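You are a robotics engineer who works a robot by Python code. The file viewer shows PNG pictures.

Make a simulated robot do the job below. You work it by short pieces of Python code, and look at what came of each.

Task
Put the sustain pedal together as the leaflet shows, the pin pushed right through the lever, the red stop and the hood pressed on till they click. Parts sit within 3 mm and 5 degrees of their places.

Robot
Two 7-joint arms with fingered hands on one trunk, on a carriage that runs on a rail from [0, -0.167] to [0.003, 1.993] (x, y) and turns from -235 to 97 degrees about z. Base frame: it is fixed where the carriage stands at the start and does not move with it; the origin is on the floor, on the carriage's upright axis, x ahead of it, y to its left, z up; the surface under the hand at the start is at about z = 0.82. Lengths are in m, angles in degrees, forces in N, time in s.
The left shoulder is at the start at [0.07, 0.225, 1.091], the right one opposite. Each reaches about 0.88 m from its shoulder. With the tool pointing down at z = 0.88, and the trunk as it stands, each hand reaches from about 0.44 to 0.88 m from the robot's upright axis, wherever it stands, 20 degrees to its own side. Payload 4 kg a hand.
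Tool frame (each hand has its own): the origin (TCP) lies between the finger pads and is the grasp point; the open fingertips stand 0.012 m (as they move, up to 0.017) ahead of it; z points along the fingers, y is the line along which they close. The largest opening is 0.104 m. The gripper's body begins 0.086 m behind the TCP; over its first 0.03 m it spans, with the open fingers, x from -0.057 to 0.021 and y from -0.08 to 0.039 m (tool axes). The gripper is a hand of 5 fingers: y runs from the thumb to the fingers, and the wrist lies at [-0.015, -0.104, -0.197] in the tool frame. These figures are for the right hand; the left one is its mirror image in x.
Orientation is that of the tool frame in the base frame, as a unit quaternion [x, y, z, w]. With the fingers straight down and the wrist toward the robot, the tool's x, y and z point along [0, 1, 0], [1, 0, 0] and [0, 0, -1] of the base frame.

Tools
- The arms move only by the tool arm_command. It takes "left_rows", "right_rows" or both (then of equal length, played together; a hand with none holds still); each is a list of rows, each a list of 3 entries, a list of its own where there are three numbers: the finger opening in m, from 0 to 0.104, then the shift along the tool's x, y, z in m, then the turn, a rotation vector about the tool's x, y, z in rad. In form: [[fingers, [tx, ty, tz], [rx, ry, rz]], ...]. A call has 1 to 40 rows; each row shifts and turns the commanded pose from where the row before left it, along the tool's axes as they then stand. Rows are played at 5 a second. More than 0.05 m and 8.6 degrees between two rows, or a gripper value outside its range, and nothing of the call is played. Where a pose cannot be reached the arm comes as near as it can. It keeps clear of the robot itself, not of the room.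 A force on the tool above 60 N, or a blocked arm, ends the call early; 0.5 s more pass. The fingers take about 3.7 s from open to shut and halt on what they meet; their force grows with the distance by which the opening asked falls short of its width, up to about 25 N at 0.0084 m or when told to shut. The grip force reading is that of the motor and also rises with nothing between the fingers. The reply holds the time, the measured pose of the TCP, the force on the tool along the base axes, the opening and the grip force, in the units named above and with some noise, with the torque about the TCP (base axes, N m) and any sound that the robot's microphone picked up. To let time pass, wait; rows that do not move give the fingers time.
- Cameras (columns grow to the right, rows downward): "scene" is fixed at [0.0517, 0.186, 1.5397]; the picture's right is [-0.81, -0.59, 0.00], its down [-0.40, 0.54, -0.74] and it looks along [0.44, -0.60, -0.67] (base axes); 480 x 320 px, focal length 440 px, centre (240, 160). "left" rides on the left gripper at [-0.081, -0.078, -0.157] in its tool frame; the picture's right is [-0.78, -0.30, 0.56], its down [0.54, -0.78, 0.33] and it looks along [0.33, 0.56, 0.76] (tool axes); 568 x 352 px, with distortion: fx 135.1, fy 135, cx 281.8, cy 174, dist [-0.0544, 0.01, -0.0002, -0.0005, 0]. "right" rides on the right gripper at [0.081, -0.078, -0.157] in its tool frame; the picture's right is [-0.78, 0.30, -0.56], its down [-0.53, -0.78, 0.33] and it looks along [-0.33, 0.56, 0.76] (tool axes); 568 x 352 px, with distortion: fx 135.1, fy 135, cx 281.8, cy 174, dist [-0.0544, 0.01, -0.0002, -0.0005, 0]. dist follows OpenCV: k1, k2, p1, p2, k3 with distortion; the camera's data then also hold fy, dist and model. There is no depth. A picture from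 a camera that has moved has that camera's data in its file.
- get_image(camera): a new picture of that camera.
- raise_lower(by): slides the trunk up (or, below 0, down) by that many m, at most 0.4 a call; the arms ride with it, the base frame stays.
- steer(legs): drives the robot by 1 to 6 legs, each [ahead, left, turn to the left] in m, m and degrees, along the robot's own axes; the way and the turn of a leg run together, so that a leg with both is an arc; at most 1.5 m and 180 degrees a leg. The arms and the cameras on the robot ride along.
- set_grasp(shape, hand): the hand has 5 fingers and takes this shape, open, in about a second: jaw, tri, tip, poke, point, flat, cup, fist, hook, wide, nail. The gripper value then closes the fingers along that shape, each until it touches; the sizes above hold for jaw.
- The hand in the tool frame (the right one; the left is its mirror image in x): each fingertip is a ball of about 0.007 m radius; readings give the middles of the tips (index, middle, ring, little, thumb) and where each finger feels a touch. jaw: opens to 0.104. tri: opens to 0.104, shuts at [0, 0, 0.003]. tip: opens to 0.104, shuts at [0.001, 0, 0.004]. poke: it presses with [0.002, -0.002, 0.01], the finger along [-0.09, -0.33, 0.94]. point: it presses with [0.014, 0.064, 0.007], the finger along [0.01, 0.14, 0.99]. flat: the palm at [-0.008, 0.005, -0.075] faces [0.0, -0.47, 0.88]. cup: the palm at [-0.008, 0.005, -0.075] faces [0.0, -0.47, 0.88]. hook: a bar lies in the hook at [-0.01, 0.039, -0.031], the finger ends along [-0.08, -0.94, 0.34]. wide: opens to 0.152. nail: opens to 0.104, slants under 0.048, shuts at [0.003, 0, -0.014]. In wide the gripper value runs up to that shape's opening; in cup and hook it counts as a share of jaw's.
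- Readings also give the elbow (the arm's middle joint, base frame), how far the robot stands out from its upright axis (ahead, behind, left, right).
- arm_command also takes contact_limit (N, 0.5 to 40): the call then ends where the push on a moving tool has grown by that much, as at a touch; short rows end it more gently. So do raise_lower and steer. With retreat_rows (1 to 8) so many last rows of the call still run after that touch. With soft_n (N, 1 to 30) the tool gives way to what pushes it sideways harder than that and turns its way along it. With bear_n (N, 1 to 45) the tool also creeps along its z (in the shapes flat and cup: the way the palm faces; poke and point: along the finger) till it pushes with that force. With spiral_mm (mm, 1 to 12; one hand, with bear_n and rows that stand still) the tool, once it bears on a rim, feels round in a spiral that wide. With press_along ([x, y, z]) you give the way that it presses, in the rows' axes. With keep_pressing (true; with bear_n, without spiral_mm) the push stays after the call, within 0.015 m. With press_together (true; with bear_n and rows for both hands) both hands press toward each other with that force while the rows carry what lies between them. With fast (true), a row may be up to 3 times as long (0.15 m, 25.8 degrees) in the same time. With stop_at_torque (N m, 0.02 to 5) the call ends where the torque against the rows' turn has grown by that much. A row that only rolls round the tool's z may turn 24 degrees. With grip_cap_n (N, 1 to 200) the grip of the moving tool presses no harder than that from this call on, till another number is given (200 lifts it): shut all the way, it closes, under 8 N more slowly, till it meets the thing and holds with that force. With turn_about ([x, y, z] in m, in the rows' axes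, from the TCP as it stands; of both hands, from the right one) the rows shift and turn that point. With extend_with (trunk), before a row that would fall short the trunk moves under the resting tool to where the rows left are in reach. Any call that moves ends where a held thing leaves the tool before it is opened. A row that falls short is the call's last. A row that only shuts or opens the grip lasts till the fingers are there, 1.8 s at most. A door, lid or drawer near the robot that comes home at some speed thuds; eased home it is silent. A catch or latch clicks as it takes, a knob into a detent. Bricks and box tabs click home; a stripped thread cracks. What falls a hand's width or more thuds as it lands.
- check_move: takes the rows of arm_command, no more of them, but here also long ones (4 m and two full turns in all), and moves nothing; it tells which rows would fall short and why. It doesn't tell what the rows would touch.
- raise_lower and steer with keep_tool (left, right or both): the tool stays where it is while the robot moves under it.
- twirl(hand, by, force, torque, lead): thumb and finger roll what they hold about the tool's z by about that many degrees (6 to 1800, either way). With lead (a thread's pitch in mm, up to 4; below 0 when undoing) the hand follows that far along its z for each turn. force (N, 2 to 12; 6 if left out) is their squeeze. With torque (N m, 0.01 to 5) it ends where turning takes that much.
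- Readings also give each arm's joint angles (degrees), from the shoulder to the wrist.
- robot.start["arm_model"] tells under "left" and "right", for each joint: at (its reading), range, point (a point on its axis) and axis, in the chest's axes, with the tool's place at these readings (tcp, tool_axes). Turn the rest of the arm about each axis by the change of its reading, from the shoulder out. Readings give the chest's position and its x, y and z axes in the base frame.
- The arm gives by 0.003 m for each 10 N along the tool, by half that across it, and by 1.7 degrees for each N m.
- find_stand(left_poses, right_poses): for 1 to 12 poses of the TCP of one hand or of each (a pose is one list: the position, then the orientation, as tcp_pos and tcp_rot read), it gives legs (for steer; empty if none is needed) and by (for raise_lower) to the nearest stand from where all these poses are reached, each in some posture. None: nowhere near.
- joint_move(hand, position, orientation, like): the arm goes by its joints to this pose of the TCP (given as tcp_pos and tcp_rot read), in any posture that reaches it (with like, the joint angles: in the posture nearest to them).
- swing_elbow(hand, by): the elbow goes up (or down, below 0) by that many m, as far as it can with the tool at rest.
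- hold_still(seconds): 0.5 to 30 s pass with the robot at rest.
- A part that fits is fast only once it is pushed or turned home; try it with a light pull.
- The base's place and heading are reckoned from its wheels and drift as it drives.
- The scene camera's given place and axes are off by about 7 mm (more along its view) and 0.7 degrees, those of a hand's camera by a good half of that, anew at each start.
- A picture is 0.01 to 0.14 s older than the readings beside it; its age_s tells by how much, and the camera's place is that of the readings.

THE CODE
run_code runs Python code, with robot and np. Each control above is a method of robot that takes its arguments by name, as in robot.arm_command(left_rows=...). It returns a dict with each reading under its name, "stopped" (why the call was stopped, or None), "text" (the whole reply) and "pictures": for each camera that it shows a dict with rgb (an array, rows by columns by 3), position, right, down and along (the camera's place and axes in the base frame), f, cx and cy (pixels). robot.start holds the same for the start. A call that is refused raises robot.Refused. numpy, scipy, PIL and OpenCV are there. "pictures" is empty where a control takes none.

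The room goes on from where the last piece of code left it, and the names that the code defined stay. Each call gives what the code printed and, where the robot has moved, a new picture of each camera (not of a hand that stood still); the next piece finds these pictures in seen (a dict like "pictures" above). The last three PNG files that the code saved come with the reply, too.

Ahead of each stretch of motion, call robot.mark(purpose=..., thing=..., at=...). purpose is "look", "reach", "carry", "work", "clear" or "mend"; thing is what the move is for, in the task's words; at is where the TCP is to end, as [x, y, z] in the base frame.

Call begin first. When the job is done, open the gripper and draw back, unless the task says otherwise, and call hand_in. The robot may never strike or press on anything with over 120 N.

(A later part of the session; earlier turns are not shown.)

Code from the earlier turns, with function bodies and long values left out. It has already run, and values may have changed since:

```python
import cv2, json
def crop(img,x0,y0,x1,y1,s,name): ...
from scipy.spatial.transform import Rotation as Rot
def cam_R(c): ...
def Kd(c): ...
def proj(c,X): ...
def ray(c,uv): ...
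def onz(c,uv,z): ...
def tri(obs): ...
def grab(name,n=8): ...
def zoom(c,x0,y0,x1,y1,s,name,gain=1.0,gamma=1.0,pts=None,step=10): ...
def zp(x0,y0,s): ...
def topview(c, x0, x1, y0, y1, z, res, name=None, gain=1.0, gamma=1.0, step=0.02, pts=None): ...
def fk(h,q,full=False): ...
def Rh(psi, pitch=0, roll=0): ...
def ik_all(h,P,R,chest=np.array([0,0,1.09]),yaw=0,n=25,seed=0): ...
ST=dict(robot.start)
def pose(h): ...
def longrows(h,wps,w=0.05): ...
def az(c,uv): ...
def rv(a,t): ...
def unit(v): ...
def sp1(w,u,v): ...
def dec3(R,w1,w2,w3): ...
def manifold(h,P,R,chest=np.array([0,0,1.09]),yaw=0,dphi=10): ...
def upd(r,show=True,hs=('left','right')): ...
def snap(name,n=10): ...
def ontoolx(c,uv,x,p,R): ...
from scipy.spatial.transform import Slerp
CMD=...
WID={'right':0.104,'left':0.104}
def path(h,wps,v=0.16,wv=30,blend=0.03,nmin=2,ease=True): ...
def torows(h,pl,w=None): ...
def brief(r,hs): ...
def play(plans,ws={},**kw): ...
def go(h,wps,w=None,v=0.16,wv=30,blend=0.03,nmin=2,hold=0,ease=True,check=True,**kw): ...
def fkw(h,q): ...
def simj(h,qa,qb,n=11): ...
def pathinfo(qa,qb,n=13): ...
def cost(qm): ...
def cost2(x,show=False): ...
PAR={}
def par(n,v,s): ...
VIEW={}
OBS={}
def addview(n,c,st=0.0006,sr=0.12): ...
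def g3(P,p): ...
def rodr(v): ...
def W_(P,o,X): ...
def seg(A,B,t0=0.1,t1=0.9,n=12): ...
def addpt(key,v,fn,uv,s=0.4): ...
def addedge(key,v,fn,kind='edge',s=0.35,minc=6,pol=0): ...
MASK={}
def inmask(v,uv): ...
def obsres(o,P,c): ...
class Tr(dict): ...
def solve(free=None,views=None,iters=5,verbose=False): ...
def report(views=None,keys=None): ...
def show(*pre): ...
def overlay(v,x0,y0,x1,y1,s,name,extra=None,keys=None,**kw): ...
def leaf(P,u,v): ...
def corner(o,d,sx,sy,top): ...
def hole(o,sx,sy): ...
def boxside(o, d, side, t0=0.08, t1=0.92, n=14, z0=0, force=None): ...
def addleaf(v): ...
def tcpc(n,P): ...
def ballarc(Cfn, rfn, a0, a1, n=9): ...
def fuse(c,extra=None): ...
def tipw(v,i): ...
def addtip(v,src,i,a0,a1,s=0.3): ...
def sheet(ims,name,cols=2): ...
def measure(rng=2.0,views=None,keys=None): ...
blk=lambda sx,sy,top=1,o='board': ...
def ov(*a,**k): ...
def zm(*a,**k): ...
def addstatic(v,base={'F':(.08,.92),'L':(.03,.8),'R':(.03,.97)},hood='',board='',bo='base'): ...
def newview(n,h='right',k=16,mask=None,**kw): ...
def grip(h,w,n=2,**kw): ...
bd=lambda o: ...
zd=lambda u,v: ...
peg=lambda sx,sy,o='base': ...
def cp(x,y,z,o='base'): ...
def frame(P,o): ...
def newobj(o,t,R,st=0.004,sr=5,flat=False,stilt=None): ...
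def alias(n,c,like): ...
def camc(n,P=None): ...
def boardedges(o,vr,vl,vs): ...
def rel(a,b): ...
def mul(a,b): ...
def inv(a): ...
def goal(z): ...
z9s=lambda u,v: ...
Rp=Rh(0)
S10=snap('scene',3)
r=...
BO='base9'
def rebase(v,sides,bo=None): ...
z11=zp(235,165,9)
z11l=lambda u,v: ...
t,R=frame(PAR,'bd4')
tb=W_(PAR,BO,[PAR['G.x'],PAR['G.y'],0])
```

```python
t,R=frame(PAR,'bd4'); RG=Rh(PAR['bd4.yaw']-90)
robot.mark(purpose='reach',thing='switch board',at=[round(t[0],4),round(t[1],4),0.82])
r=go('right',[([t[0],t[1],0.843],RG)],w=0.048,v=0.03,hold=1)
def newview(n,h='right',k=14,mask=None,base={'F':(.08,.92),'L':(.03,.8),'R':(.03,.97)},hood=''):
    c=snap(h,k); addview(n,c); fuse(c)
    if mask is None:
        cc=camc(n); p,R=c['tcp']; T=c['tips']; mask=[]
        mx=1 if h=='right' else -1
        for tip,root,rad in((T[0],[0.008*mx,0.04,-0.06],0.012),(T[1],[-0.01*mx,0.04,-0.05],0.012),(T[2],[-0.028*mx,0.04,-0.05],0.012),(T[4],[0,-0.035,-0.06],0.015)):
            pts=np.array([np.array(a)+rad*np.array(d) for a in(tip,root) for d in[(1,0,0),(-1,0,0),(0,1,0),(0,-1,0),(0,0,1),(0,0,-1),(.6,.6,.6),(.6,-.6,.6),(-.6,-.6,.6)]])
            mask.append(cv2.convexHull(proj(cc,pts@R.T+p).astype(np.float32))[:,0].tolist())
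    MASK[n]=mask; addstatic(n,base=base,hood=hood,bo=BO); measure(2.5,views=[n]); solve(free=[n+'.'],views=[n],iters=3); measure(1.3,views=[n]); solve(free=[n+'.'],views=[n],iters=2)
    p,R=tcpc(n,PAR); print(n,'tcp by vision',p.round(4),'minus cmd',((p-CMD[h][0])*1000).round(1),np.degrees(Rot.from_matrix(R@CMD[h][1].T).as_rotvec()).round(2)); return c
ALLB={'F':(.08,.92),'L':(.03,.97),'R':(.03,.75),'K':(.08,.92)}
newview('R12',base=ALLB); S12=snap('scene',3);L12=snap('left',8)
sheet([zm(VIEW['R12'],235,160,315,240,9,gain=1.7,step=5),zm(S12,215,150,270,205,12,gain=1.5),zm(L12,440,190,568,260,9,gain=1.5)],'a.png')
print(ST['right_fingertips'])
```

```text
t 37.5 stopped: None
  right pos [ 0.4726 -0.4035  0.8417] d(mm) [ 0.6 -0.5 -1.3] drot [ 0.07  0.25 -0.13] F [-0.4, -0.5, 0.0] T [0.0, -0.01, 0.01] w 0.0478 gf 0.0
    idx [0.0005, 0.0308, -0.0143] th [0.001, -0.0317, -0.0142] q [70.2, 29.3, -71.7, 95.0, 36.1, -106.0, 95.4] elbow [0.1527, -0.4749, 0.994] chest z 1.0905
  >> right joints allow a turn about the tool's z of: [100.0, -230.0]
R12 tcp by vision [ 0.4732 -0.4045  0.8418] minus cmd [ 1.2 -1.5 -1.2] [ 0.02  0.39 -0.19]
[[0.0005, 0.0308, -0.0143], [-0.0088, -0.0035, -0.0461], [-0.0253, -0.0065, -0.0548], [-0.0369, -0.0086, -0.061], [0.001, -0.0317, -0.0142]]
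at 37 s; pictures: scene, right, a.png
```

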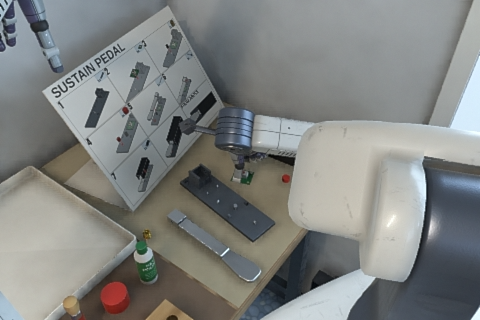

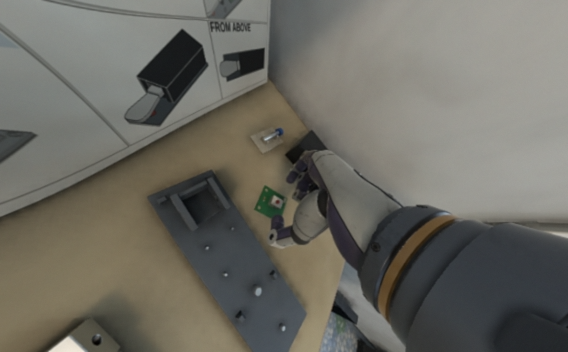

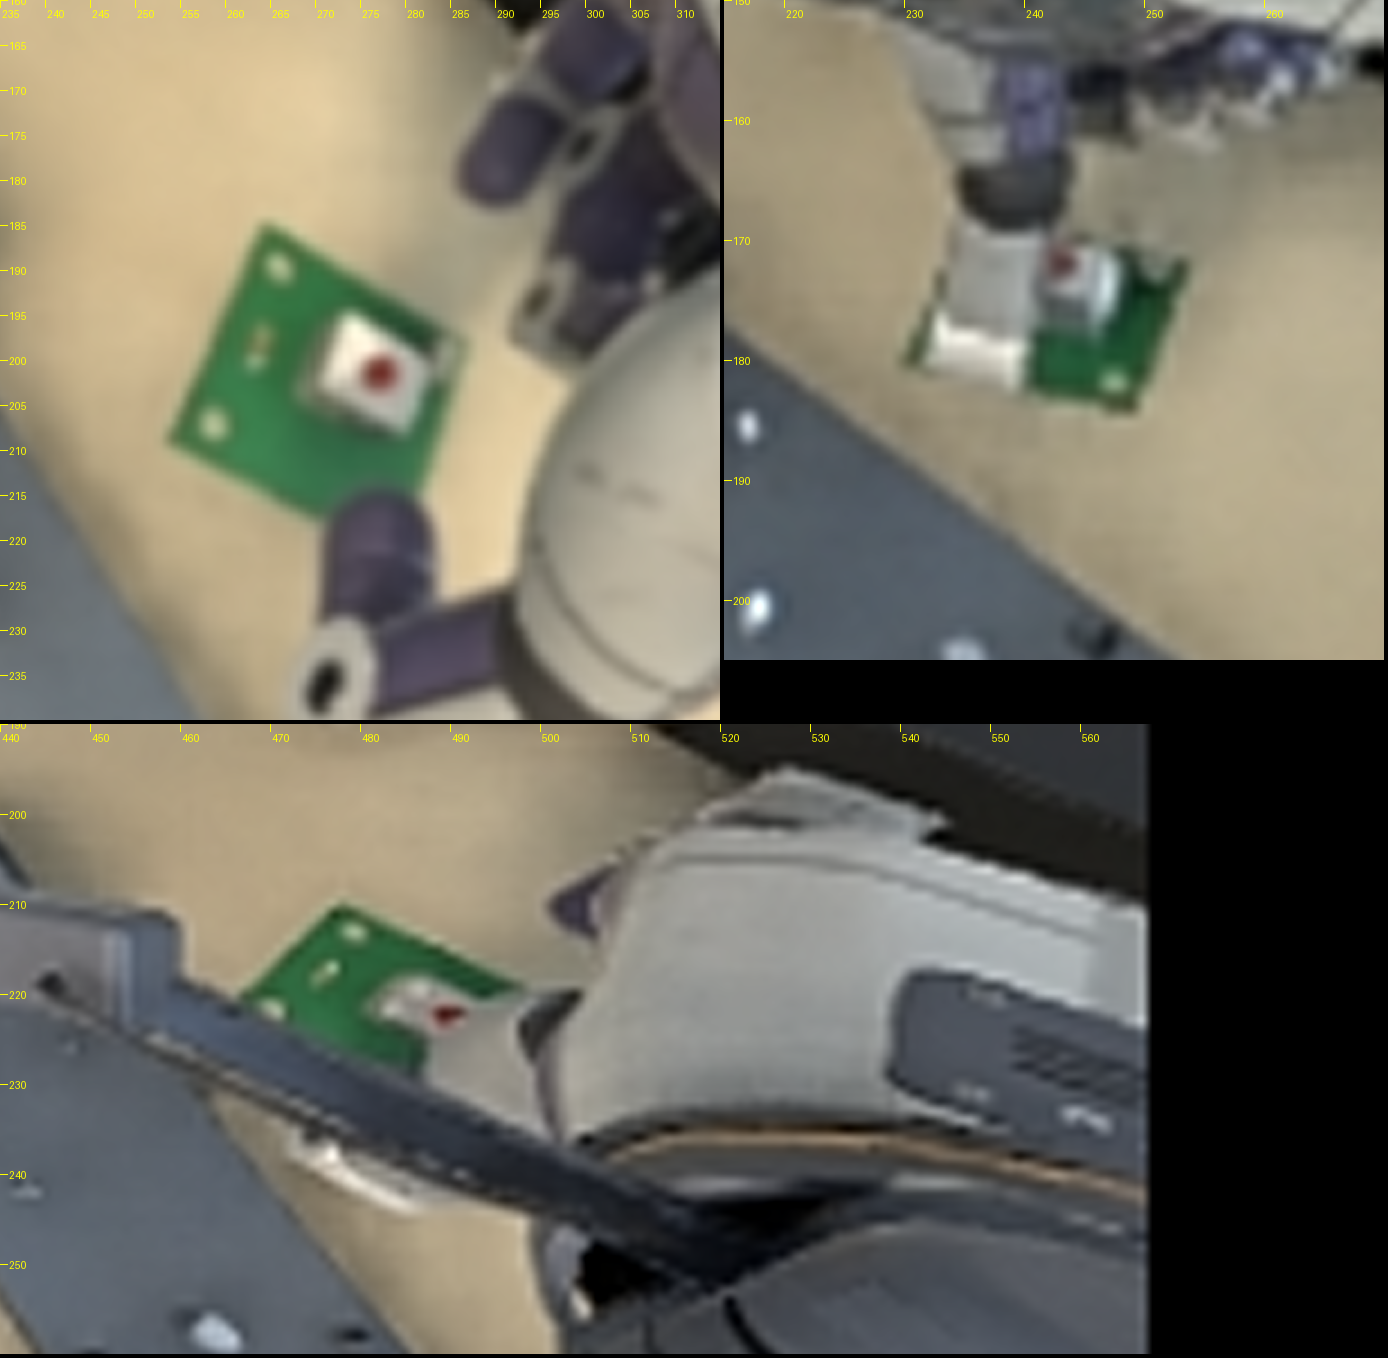

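```python
p,Rr=tcpc('R12',PAR); print('thumb IP',ontoolx(camc('R12'),(270.8,236),0.010,p,Rr))
t,R=frame(PAR,'bd4'); tg=t+R@[-0.0015,-0.0003,0]
def bias(v): return tcpc(v,PAR)[0]-CMD[VIEW[v]['name']][0]
b=bias('R12')
r=go('right',[(np.r_[tg[:2],0.824]-b,RG),(np.r_[tg[:2],0.8135]-b,RG)],v=0.012,blend=0.002,contact_limit=2)
```

```text
thumb IP [ 0.01       -0.05382523 -0.02880971]
t 40.5 stopped: None
  right pos [ 0.4691 -0.4035  0.8142] d(mm) [-0.3 -1.2 -0.5] drot [ 0.07  0.25 -0.13] F [-0.6, 0.0, -0.2] T [0.03, 0.01, -0.01] w 0.0478 gf 0.1
    idx [0.0005, 0.0308, -0.0143] th [0.001, -0.0317, -0.0142] q [67.4, 29.6, -72.7, 95.1, 34.0, -104.0, 96.6] elbow [0.1455, -0.4754, 0.9767] chest z 1.0905
  >> right_touch: [-, -, -, -, [-0.0023, -0.0273, -0.0062]]
  >> right joints allow a turn about the tool's z of: [90.0, -240.0]
at 41 s; pictures: scene, right
```

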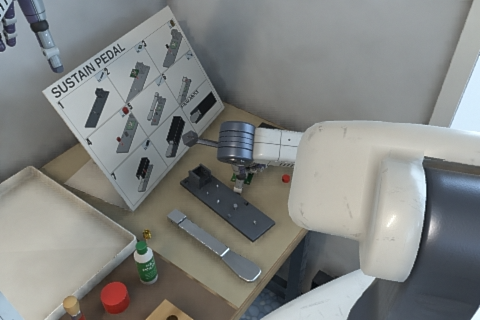

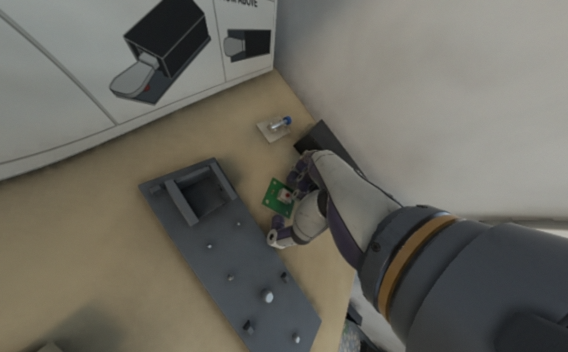

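```python
RG=Rh(PAR['bd4.yaw']-90,-0.7)
r=play({'right':[(CMD['right'][0]+[0,0,-0.0005],RG)]*3},{'right':0.048},bear_n=3)
r=grip('right',0.0,3,grip_cap_n=5,bear_n=3)
newview('R13',base=ALLB); S13=snap('scene',3);L13=snap('left',8)
sheet([ov('R13',235,160,315,240,9,gain=1.9,step=5,keys=['zz'],extra=bd('bd4')),zm(S13,215,150,270,205,12,gain=1.5),zm(L13,440,190,568,260,9,gain=1.5)],'a.png')
```

```text
t 41.5 stopped: None
  right pos [ 0.4694 -0.4034  0.8138] d(mm) [-0.  -1.1 -0.4] drot [ 0.06 -0.35 -0.13] F [-0.7, -0.7, 2.5] T [-0.05, -0.02, -0.01] w 0.0478 gf 0.1
    idx [0.0005, 0.0308, -0.0143] th [0.001, -0.0317, -0.0142] q [67.2, 29.8, -72.2, 95.0, 34.4, -103.5, 96.5] elbow [0.1431, -0.4734, 0.978] chest z 1.0905
  >> left_mean force: [0.09, 0.09, -0.06]
  >> right_mean force: [-0.36, -0.5, 2.8]
  >> right_touch: [[0.004, 0.0281, -0.0068], -, -, -, [-0.0032, -0.0265, -0.0055]]
  >> right joints allow a turn about the tool's z of: [100.0, -230.0]
t 43.3 stopped: None
  right pos [ 0.4686 -0.4031  0.8137] d(mm) [-0.8  0.3 -0.1] drot [-0.07 -0.26 -0.13] F [-0.7, -1.2, 3.2] T [-0.01, -0.01, -0.02] w 0.0373 gf 4.7
    idx [0.0019, 0.025, -0.0144] th [0.002, -0.0269, -0.0148] q [67.1, 29.8, -72.3, 94.9, 34.3, -103.5, 96.5] elbow [0.1431, -0.4734, 0.978] chest z 1.0905
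  >> left_mean force: [0.38, -0.12, 0.02]
  >> right_mean force: [-0.01, -1.48, 2.74]
  >> right_touch: [[-0.0004, 0.0214, -0.0077], -, -, -, [-0.003, -0.0212, -0.0062]]
  >> right joints allow a turn about the tool's z of: [100.0, -230.0]
R13 tcp by vision [ 0.4696 -0.4036  0.8133] minus cmd [ 1.  -0.5 -0.4] [ 0.04 -0.23 -0.16]
at 43 s; pictures: scene, right, a.png
```

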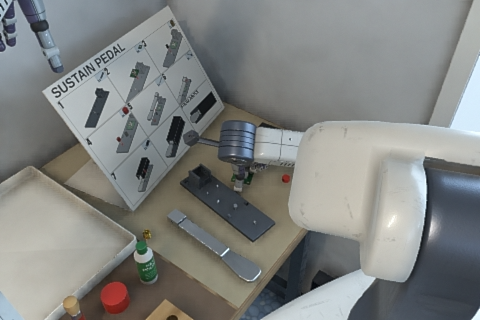

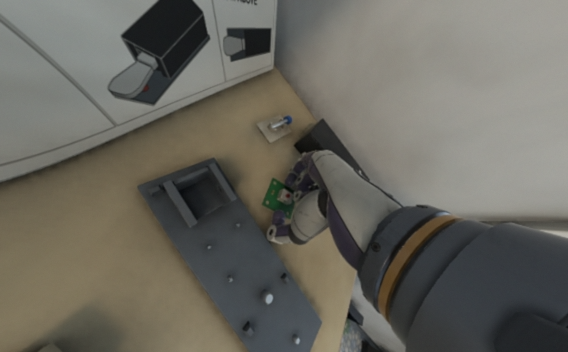

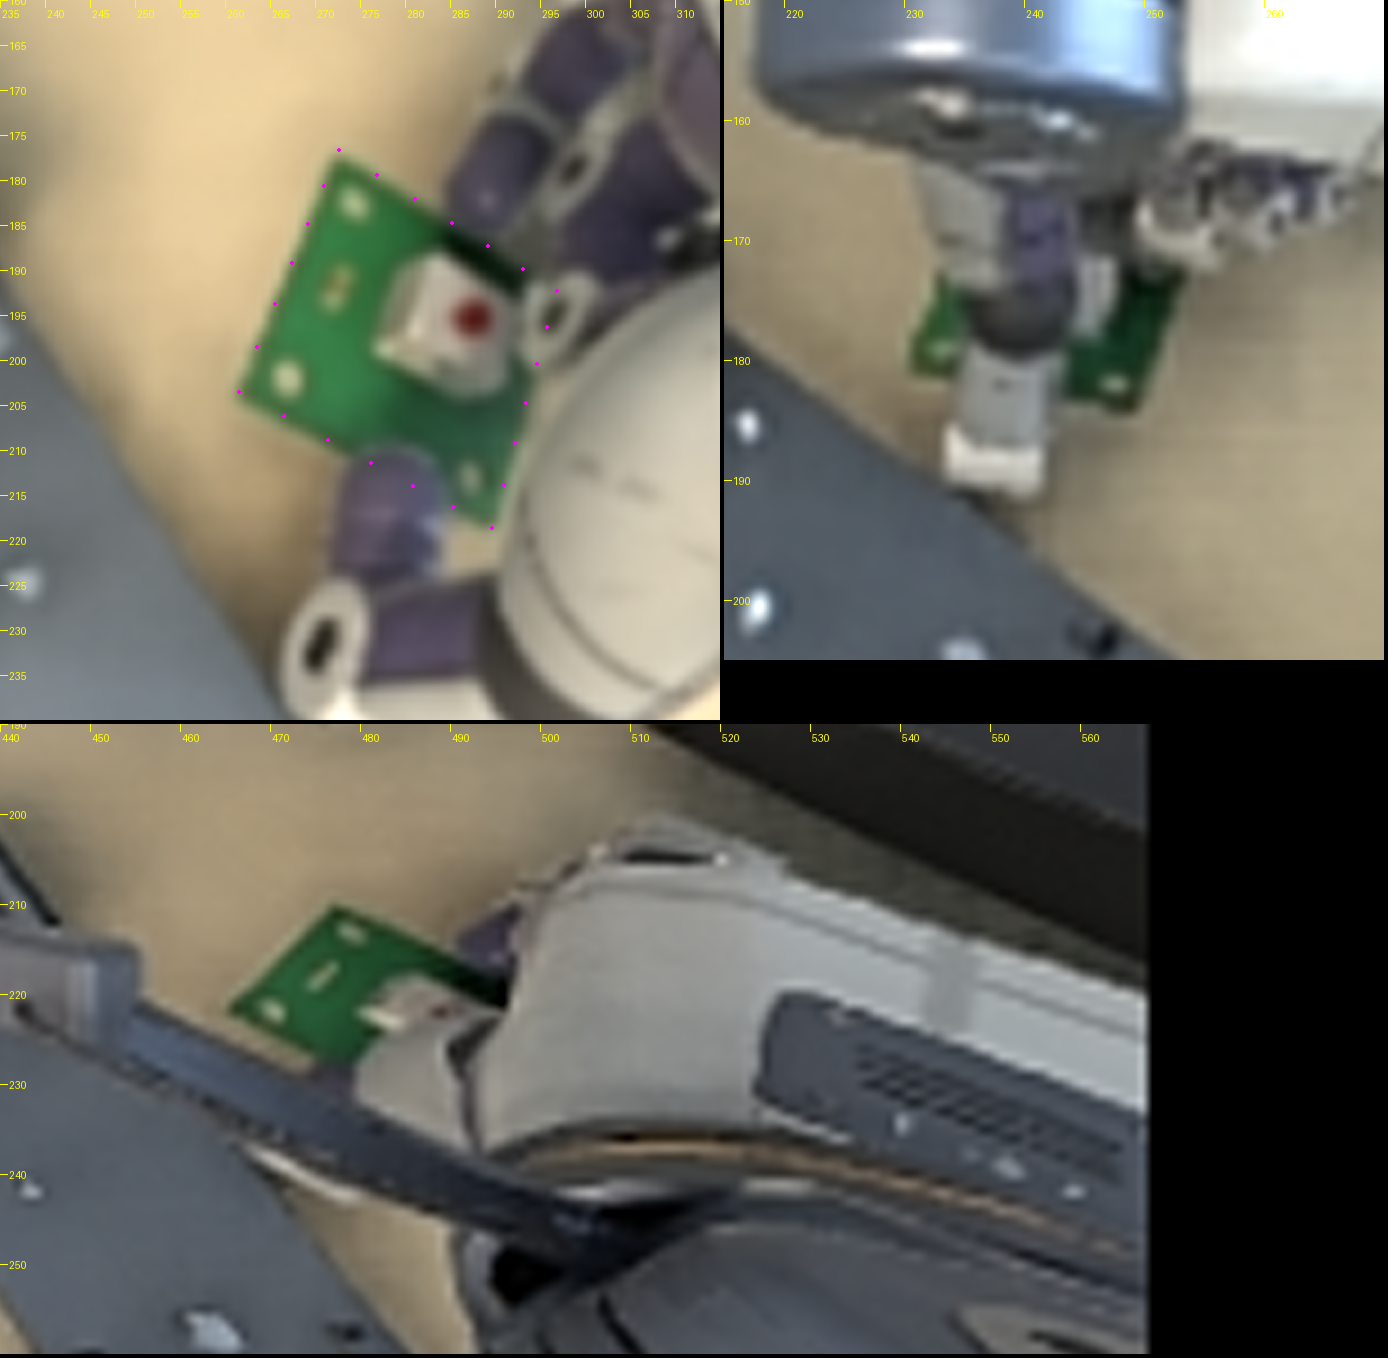

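```python
tb=W_(PAR,BO,[PAR['G.x'],PAR['G.y'],0])
robot.mark(purpose='carry',thing='switch board',at=[round(tb[0],4),round(tb[1],4),0.82])
p=CMD['right'][0]
r=play({'right':[(p+[0,0,0.004],RG),(p+[0,0,0.012],RG),(p+[0,0,0.019],RG)]})
newview('R14',base=ALLB,k=10); S14=snap('scene',3);L14=snap('left',8); alias('S14',S14,'S1');alias('L14',L14,'L1')
sheet([ov('R14',235,160,315,240,9,gain=1.9,step=5,keys=['zz']),zm(S14,215,145,270,200,12,gain=1.5),zm(L14,440,190,568,260,9,gain=1.5)],'a.png')
```

```text
t 44.3 stopped: None
  right pos [ 0.4687 -0.4031  0.8321] d(mm) [ 0.1  0.  -0.6] drot [ 0.04 -0.24 -0.13] F [0.1, -0.3, -0.5] T [0.03, -0.03, -0.03] w 0.0369 gf 5.1
    idx [0.0019, 0.025, -0.0144] th [0.002, -0.0269, -0.0148] q [68.6, 29.8, -71.0, 95.5, 35.5, -105.3, 95.5] elbow [0.1442, -0.4761, 0.9836] chest z 1.0905
  >> right_touch: [[-0.0033, 0.0214, -0.0076], -, -, -, [-0.0016, -0.0206, -0.0063]]
  >> right joints allow a turn about the tool's z of: [100.0, -230.0]
R14 tcp by vision [ 0.4702 -0.4046  0.8324] minus cmd [ 1.6 -1.5 -0.3] [ 0.11 -0.23 -0.11]
at 44 s; pictures: scene, right, a.png
```

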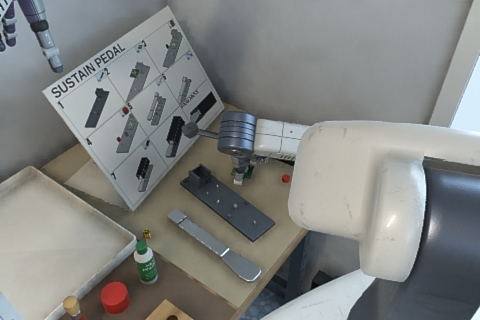

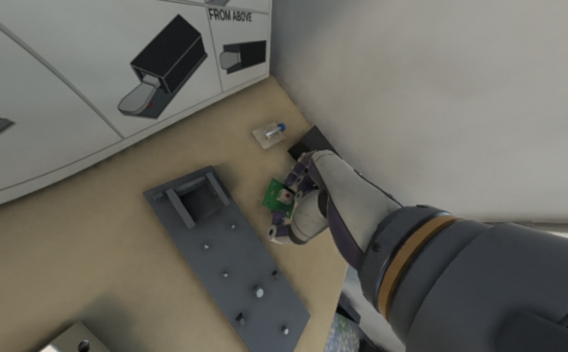

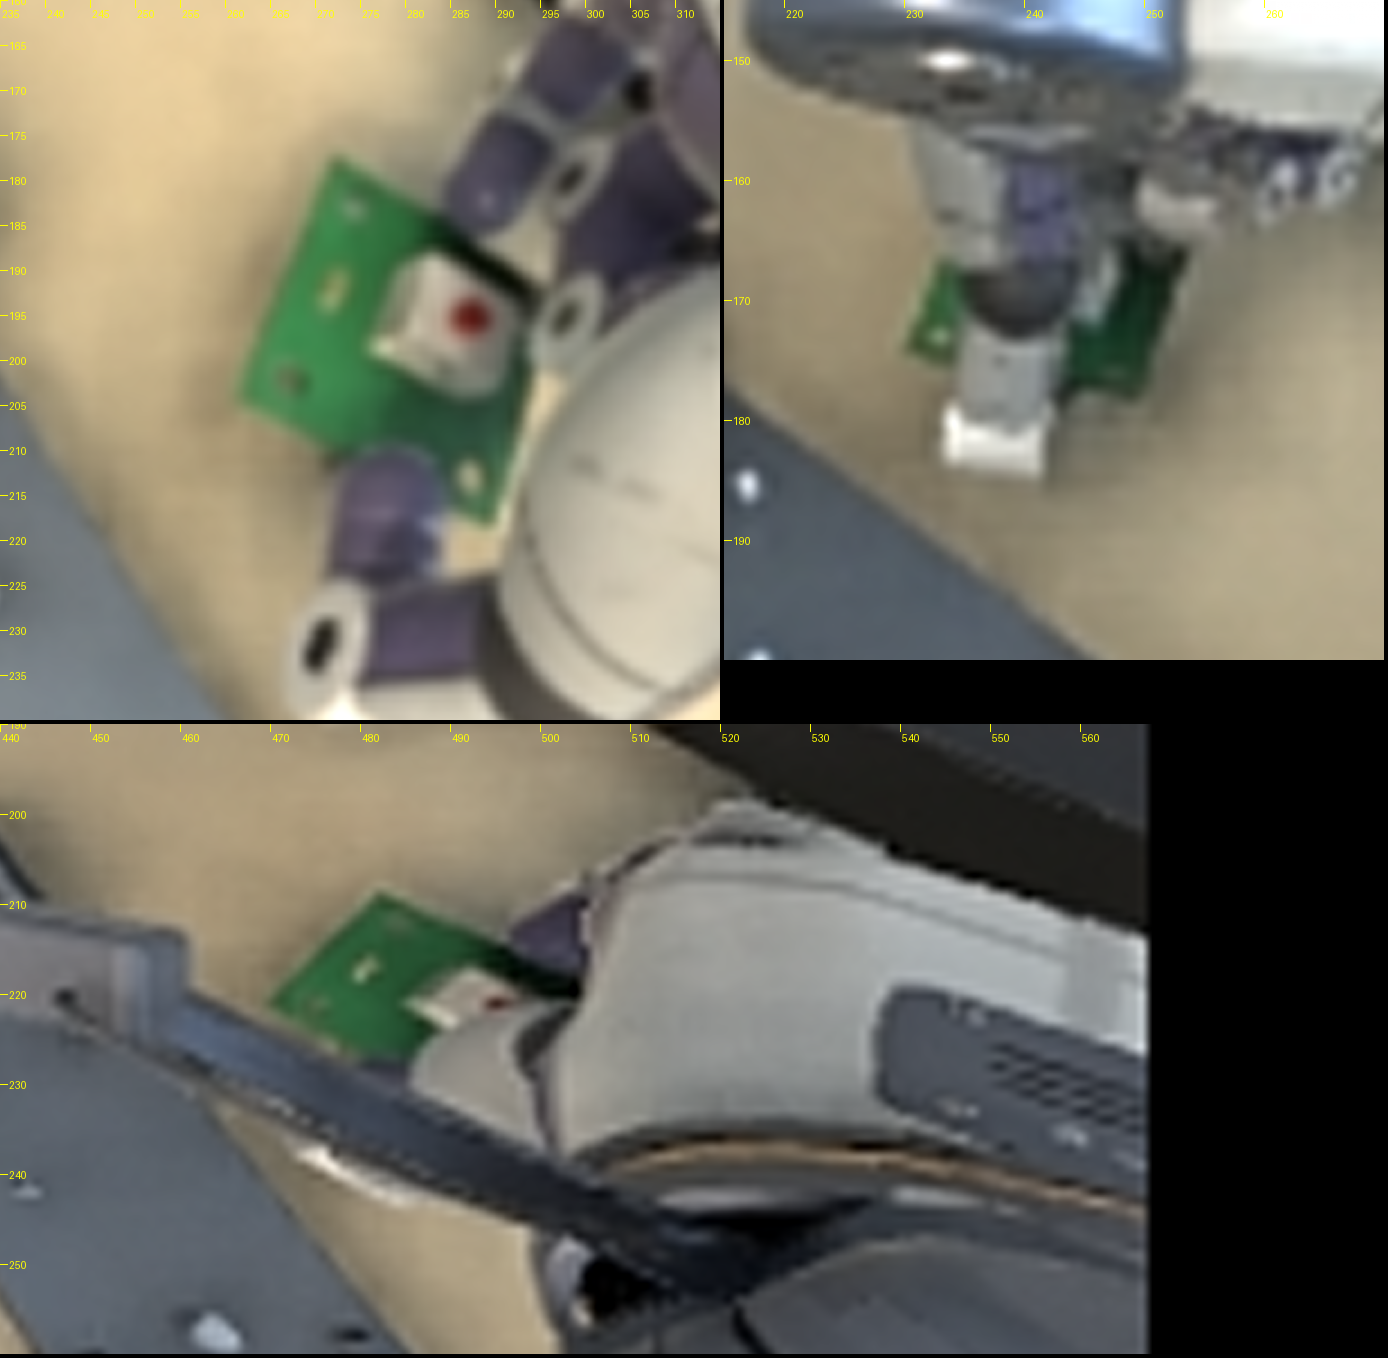

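```python
def boardfit(o,pr,spec,pts=[],st=0.002,sr=3):
    newobj(o,*pr,st=st,sr=sr)
    for v,sd in spec.items():
        for s_d,(t0,t1) in sd.items(): addedge(o+s_d+'!',v,boxside(o,'D',s_d[0],t0,t1,6),s=0.3)
    for v,kind,uv in pts: addpt(o+str(kind),v,(lambda P,c:W_(P,o,[P['D.bx'],P['D.by'],P['D.bz']])) if kind=='btn' else hole(o,*kind),uv,0.3)
    for g in(1.8,1.2): measure(g,keys=[o]); solve(free=[o+'.'],iters=3)
    show(o+'.'); report(list(spec),[o])
zq=zp(235,160,9)
RS={'K':(.1,.9),'L':(.7,.93),'L2':(.04,.16),'R':(.62,.92),'F':(.7,.92)}
t,R=frame(PAR,'bd4')
boardfit('bd5',(t+[0,0,0.019],R),{'R14':RS,'L14':{'K':(.1,.9),'R':(.6,.92),'L':(.75,.93)},'S14':{'F':(.3,.9),'K':(.5,.9),'L':(.05,.25)}},[('R14','btn',zq(471,317)),('R14',(1,-1),zq(353,208)),('R14',(1,1),zq(289,379)),('R14',(-1,1),zq(469,477))])
HELD=rel(tcpc('R14',PAR),frame(PAR,'bd5')); print(HELD)
def goal(z): return mul(mul(frame(PAR,BO),(np.array([PAR['G.x'],PAR['G.y'],z]),np.eye(3))),inv(HELD))
pg,Rg=goal(0.0185); print(pg,Rg.round(3))
b=bias('R14')
r=go('right',[(0.5*(CMD['right'][0]+pg)+[0,0,0.004],Slerp([0,1],Rot.from_matrix([RG,Rg]))(0.55).as_matrix()),(pg-b*0.7,Rg)],v=0.05,wv=15)
```

```text
bd5.x=472.36±0.10  bd5.y=-403.98±0.16  bd5.yaw=21.47±0.37  bd5.z=18.22±0.26  bd5.roll=0.00±0.62  bd5.pitch=0.46±0.68
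R14  bd5K![6:0.02] bd5L![6:-0.03] bd5L2![6:-0.07] bd5R![6:0.04] bd5F![6:0.00] bd5btn(-0.2,0.2) bd5(1, -1)(-0.2,-0.4) bd5(1, 1)(-0.4,-0.1) bd5(-1, 1)(0.1,-0.0)
L14  bd5K![6:-0.10] bd5R![6:0.02] bd5L![5:-0.04]
S14  bd5F![6:-0.14] bd5K![6:0.03] bd5L![6:0.22]
(array([ 0.00225062,  0.0001338 , -0.00667907]), array([[ 0.99984175, -0.01273568,  0.01242069],
       [-0.01257783, -0.99984017, -0.01270561],
       [ 0.01258051,  0.01254737, -0.99984213]]))
[ 0.47472126 -0.31833005  0.83267184] [[ 0.986 -0.167  0.014]
 [-0.167 -0.986  0.01 ]
 [ 0.012 -0.013 -1.   ]]
t 47.4 stopped: None
  right pos [ 0.4742 -0.3183  0.8322] d(mm) [ 0.6 -1.  -0.7] drot [-0.08  0.2   0.08] F [0.2, 0.5, -0.4] T [-0.02, 0.01, 0.01] w 0.0369 gf 5.7
    idx [0.0019, 0.025, -0.0144] th [0.002, -0.0269, -0.0148] q [84.0, 14.2, -91.7, 84.2, 61.0, -114.4, 138.7] elbow [0.227, -0.4142, 1.0534] chest z 1.0886
  >> right_touch: [[-0.0028, 0.0213, -0.0087], -, -, -, [-0.0014, -0.0216, -0.0068]]
  >> right joints allow a turn about the tool's z of: [40.0, -290.0]
at 47 s; pictures: scene, right
```

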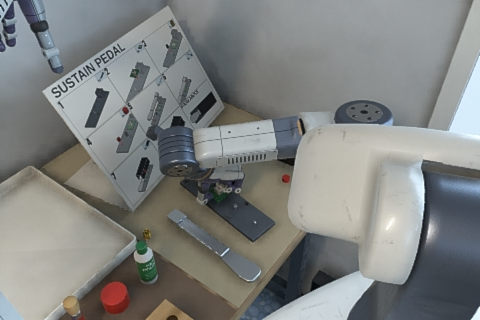

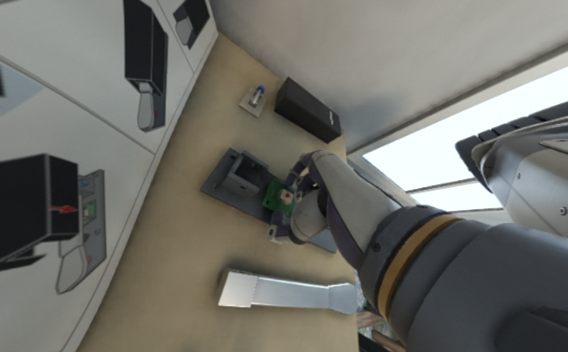

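```python
newview('R15',base={'L':(.03,.97),'K':(.08,.92)},k=12,hood='LK'); S15=snap('scene',3);L15=snap('left',8); alias('S15',S15,'S1');alias('L15',L15,'L1')
report(['R15'])
pr=mul(tcpc('R15',PAR),HELD); newobj('bd6',*pr)
ex=np.vstack([bd('bd6'),[peg(a,b,BO)(PAR,0) for a,b in[(1,1),(-1,1),(1,-1)]],[hole('bd6',a,b)(PAR,0) for a,b in[(1,1),(-1,1),(1,-1)]],[cp(x,y,'h',BO)(PAR,0) for x in('x0','x1') for y in('yo','-yo')],[cp('hx',y,'hz',BO)(PAR,0) for y in('yo','-yi')]])
sheet([ov('R15',195,140,315,245,8,gain=2.0,step=5,keys=['base'],extra=ex),ov('S15',195,170,245,220,9,gain=1.8,extra=ex)],'a.png')
t,R=rel(frame(PAR,BO),pr); print('board in base (mm)',(t*1000).round(2),np.degrees(Rot.from_matrix(R).as_rotvec()).round(2),'goal',PAR['G.x'],PAR['G.y'])
def redc(c,uv,rad=3.5):
    im=c['rgb']; x0,y0=int(round(uv[0])),int(round(uv[1])); n=int(rad)+1; s=im[y0-n:y0+n+1,x0-n:x0+n+1]; w=(s[...,0]-s[...,1])/(s[...,0]+s[...,1]+10); w=np.clip(w-0.5*w.max(),0,None); Y,X=np.mgrid[y0-n:y0+n+1,x0-n:x0+n+1]; return np.array([(w*X).sum(),(w*Y).sum()])/w.sum()
print([redc(VIEW[v],(287.3,195.2)) for v in('R13','R14','R15')])
```

```text
R15 tcp by vision [ 0.474  -0.3188  0.8315] minus cmd [ 0.4 -1.5 -1.3] [0.05 0.1  0.02]
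R15  lv0[30:-0.02] lu1[7:-0.15] lu2[6:0.01] baseL[17:0.12] baseK[10:0.09] hoodL[14:-0.16] hoodK[2:-1.21]
board in base (mm) [23.02 -0.51 17.36] [0.03 0.1  0.02] goal 0.023672882430676275 7.576622237567932e-05
[array([287.66384047, 195.33513501]), array([287.27435169, 195.25313672]), array([287.17771017, 195.24731997])]
at 47 s; pictures: a.png
```

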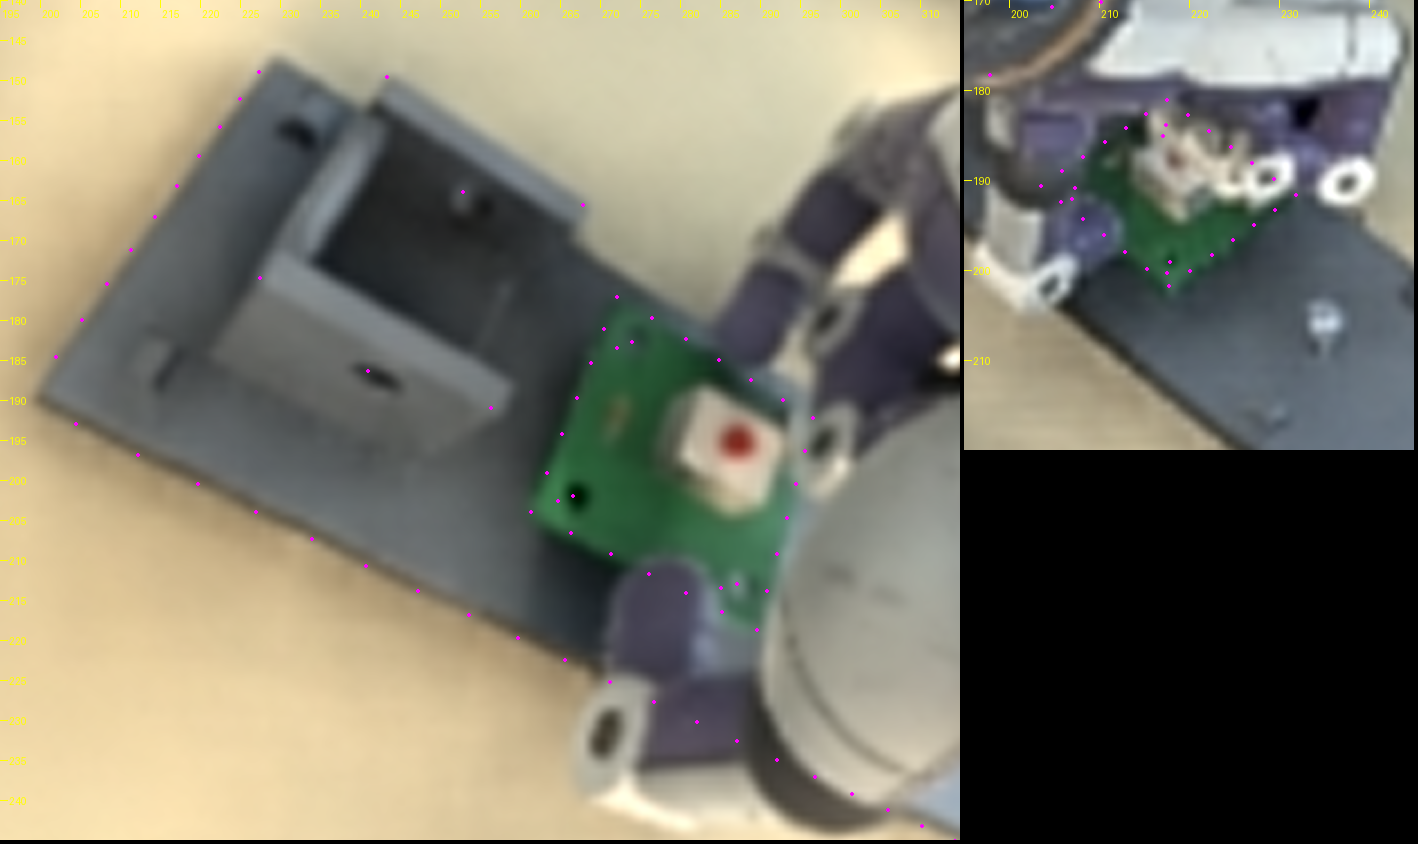

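```python
Rb=frame(PAR,BO)[1]; p,Rc=CMD['right']; p1=p+Rb@[0.00065,0.0006,0]
r=go('right',[(p1+[0,0,-0.001],Rc),(p1+[0,0,-0.0115],Rc)],v=0.006,blend=0.0005,contact_limit=1.5)
newview('R16',base={'L':(.03,.97),'K':(.08,.92)},k=12,hood='L'); S16=snap('scene',3); alias('S16',S16,'S1')
pr=mul(tcpc('R16',PAR),HELD); newobj('bd6',*pr)
ex=np.vstack([bd('bd6'),[peg(a,b,BO)(PAR,0) for a,b in[(1,1),(-1,1),(1,-1)]]])
sheet([ov('R16',245,165,310,235,12,gain=2.2,step=5,keys=['base'],extra=ex),ov('S16',195,170,245,220,12,gain=1.8,extra=ex)],'a.png')
t,R=rel(frame(PAR,BO),pr); print('board in base (mm)',(t*1000).round(2),np.degrees(Rot.from_matrix(R).as_rotvec()).round(2), redc(VIEW['R16'],(287.3,195.2)))
```

```text
t 48.9 stopped: stopped in row 5 (right hand): the force on the tool changed by as much as was asked; the commanded pose now lies on the row's line, as far along as the tool got
  right pos [ 0.4732 -0.3176  0.8277] d(mm) [-1.1 -0.8  6.3] drot [0.03 0.08 0.09] F [0.1, -1.0, 1.2] T [0.0, -0.01, -0.01] w 0.0369 gf 5.5
    idx [0.0019, 0.025, -0.0144] th [0.002, -0.0269, -0.0148] q [87.5, 13.7, -97.2, 84.1, 65.8, -110.6, 140.8] elbow [0.2334, -0.4182, 1.0731] chest z 1.0884
  >> right_touch: [[-0.0021, 0.0221, -0.0083], -, -, -, [-0.0022, -0.0208, -0.0067]]
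  >> right joints allow a turn about the tool's z of: [40.0, -290.0]
  >> stopped in row 5 (right hand): the force on the tool changed by as much as was asked; the commanded pose now lies on the row's line, as far along as the tool got
R16 tcp by vision [ 0.4742 -0.3176  0.8272] minus cmd [ 1.  -0.  -0.5] [0.12 0.06 0.13]
board in base (mm) [23.06  0.66 13.07] [0.11 0.07 0.13] [287.68806466 195.06837004]
at 49 s; pictures: scene, right, a.png
```

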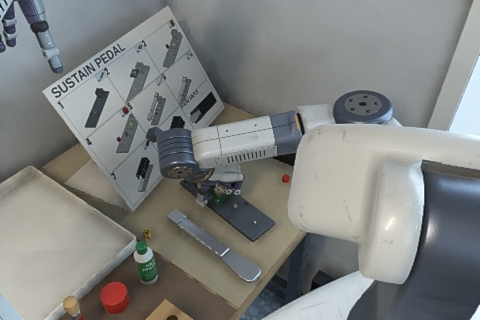

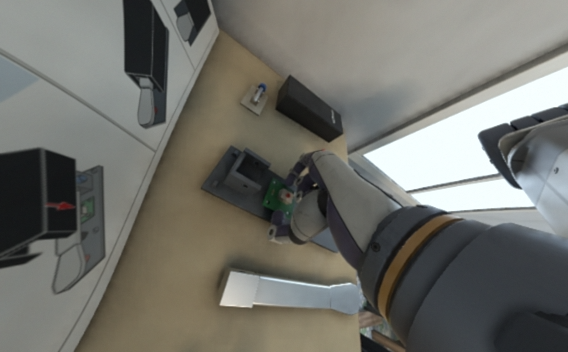

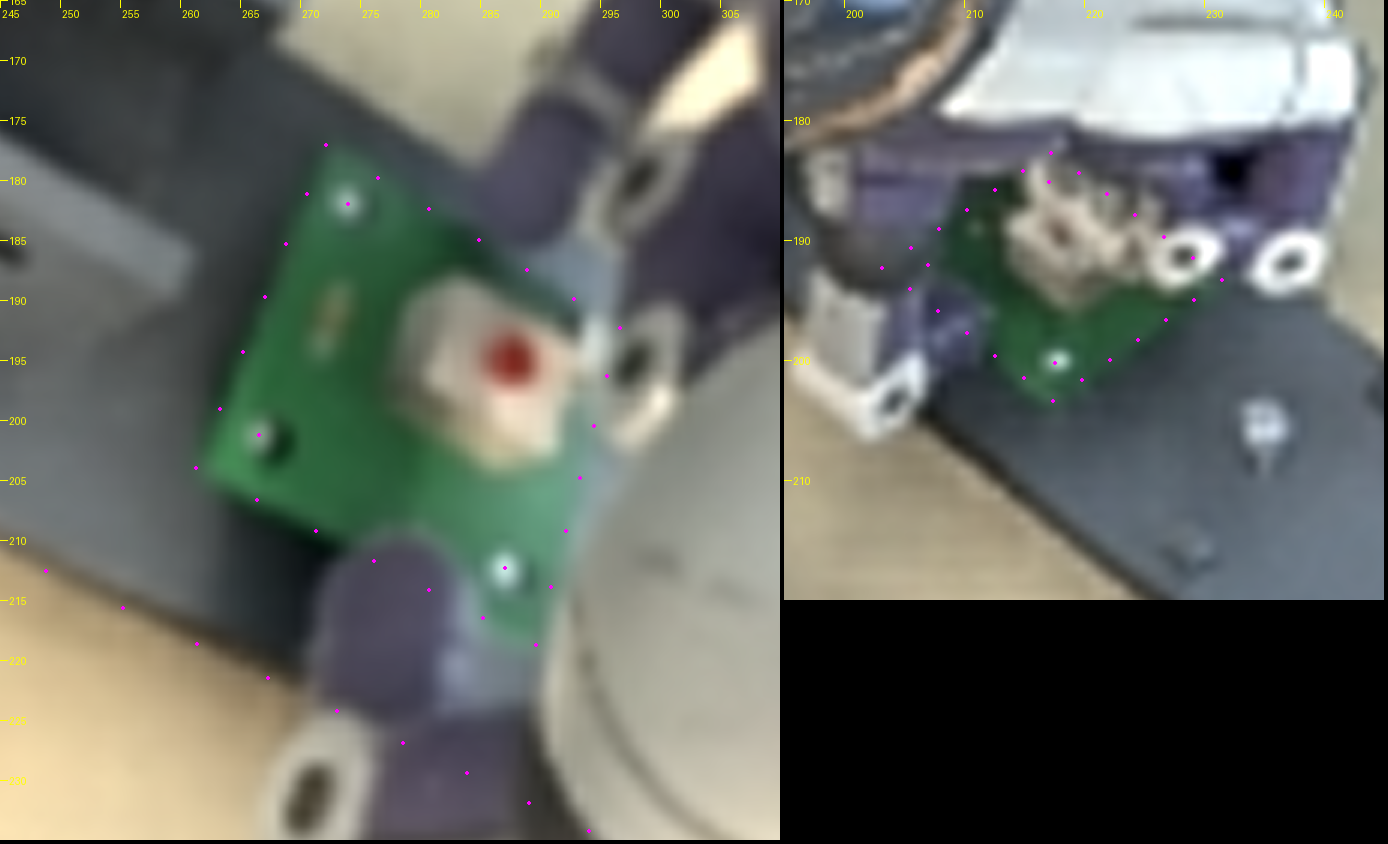

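```python
p,Rc=CMD['right']; p1=p+Rb@[0.0009,-0.00065,0]
r=play({'right':[(p1+[0,0,0.0004],Rc),(p1+[0,0,0.0002],Rc)]+[(p1+[0,0,-z],Rc) for z in np.arange(0.0007,0.0072,0.0009)]},contact_limit=2)
def lookboard(n):
    newview('R'+n,base={'L':(.03,.97),'K':(.08,.92)},k=12,hood='L'); alias('S'+n,snap('scene',3),'S1')
    pr=mul(tcpc('R'+n,PAR),HELD); newobj('bd6',*pr)
    ex=np.vstack([bd('bd6'),[peg(a,b,BO)(PAR,0) for a,b in[(1,1),(-1,1),(1,-1)]]])
    sheet([ov('R'+n,245,165,310,235,12,gain=2.2,step=5,keys=['base'],extra=ex),ov('S'+n,195,170,245,220,12,gain=1.8,extra=ex)],'a.png')
    t,R=rel(frame(PAR,BO),pr); print('board in base (mm)',(t*1000).round(2),np.degrees(Rot.from_matrix(R).as_rotvec()).round(2), redc(VIEW['R'+n],(287.3,195.2)))
lookboard('17')
```

```text
t 51.1 stopped: stopped in row 8 (right hand): the force on the tool changed by as much as was asked; the commanded pose now lies on the row's line, as far along as the tool got
  right pos [ 0.4751 -0.3188  0.8253] d(mm) [ 1.1 -0.4  4.6] drot [0.04 0.19 0.09] F [0.9, -0.5, 0.8] T [-0.01, -0.02, -0.02] w 0.0354 gf 5.2
    idx [0.0019, 0.025, -0.0144] th [0.0025, -0.0267, -0.0137] q [92.9, 12.3, -106.3, 83.3, 72.7, -103.7, 143.1] elbow [0.237, -0.4112, 1.1049] chest z 1.0951
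  >> right_touch: [[-0.0026, 0.0202, -0.0076], -, -, -, [-0.0008, -0.0218, -0.0074]]
  >> right joints allow a turn about the tool's z of: [40.0, -120.0]
  >> stopped in row 8 (right hand): the force on the tool changed by as much as was asked; the commanded pose now lies on the row's line, as far along as the tool got
R17 tcp by vision [ 0.4754 -0.3191  0.8254] minus cmd [ 0.3 -0.3  0.1] [0.11 0.12 0.12]
board in base (mm) [24.48 -0.54 11.2 ] [0.09 0.13 0.12] [286.18611722 195.30424933]
at 51 s; pictures: scene, a.png
```

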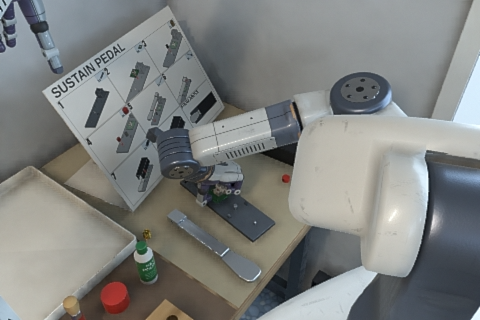

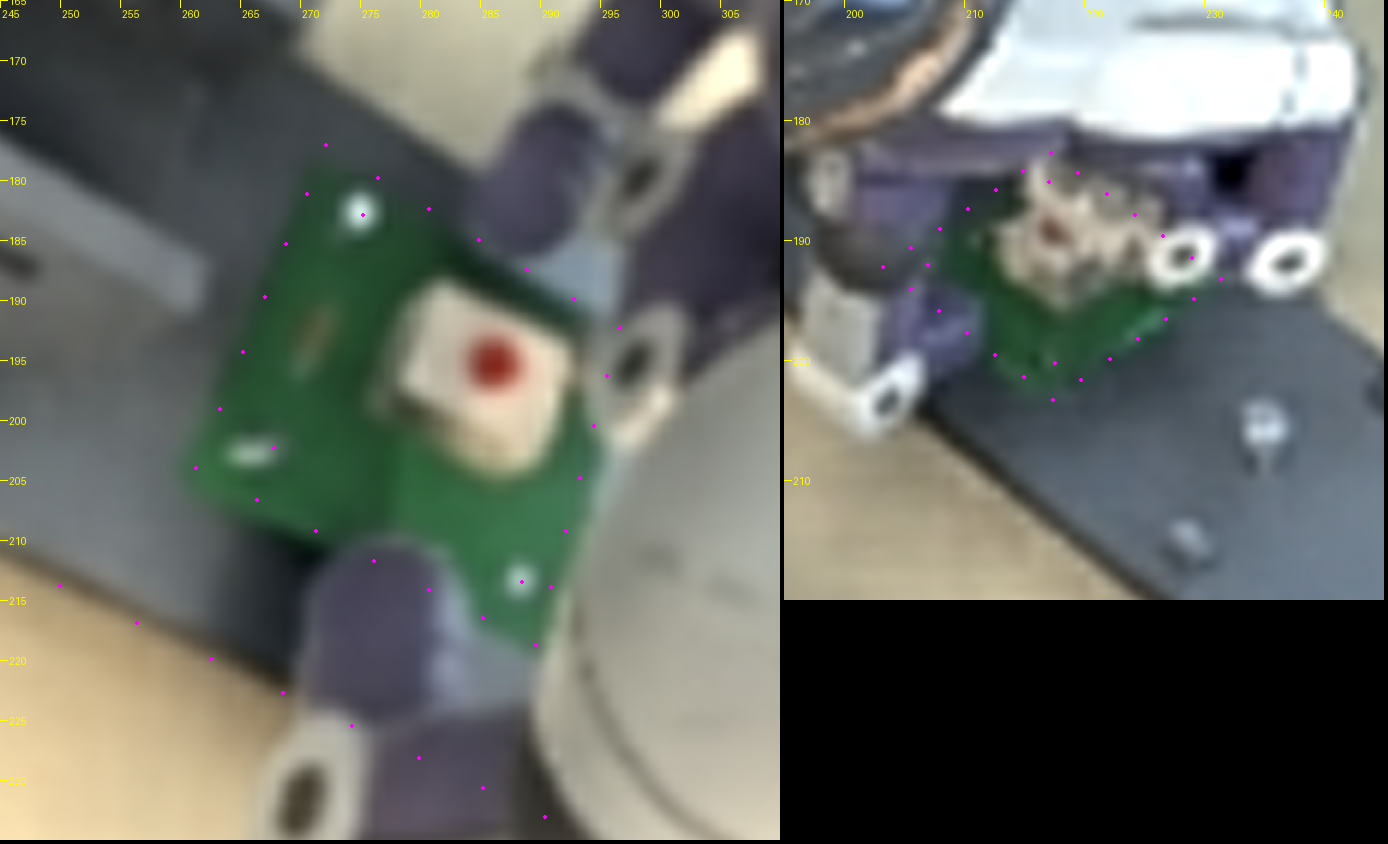

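```python
p,Rc=CMD['right']; p1=p+Rb@[-0.0007,0.00055,0]
r=play({'right':[(p1+[0,0,0.0002],Rc),(p1,Rc)]},contact_limit=2.5)
lookboard('18')
```

```text
t 52.3 stopped: stopped in row 2 (right hand): the force on the tool changed by as much as was asked; the commanded pose now lies on the row's line, as far along as the tool got
  right pos [ 0.4757 -0.3178  0.8265] d(mm) [1.2 0.3 1.2] drot [0.04 0.19 0.09] F [3.2, -1.1, -0.9] T [-0.02, 0.01, 0.01] w 0.0358 gf 4.5
    idx [0.0028, 0.0249, -0.0126] th [0.002, -0.027, -0.0149] q [92.9, 12.2, -106.2, 83.4, 72.7, -103.8, 143.2] elbow [0.233, -0.4103, 1.1059] chest z 1.0952
  >> right_touch: [[-0.0026, 0.0204, -0.0084], -, -, -, [-0.0005, -0.0208, -0.007]]
  >> right joints allow a turn about the tool's z of: [40.0, -120.0]
  >> stopped in row 2 (right hand): the force on the tool changed by as much as was asked; the commanded pose now lies on the row's line, as far along as the tool got
R18 tcp by vision [ 0.4754 -0.318   0.8257] minus cmd [-0.3 -0.2 -0.8] [0.15 0.14 0.13]
board in base (mm) [24.31  0.52 11.51] [0.13 0.16 0.13] [286.73294854 194.7569343 ]
at 52 s; pictures: scene, a.png
```

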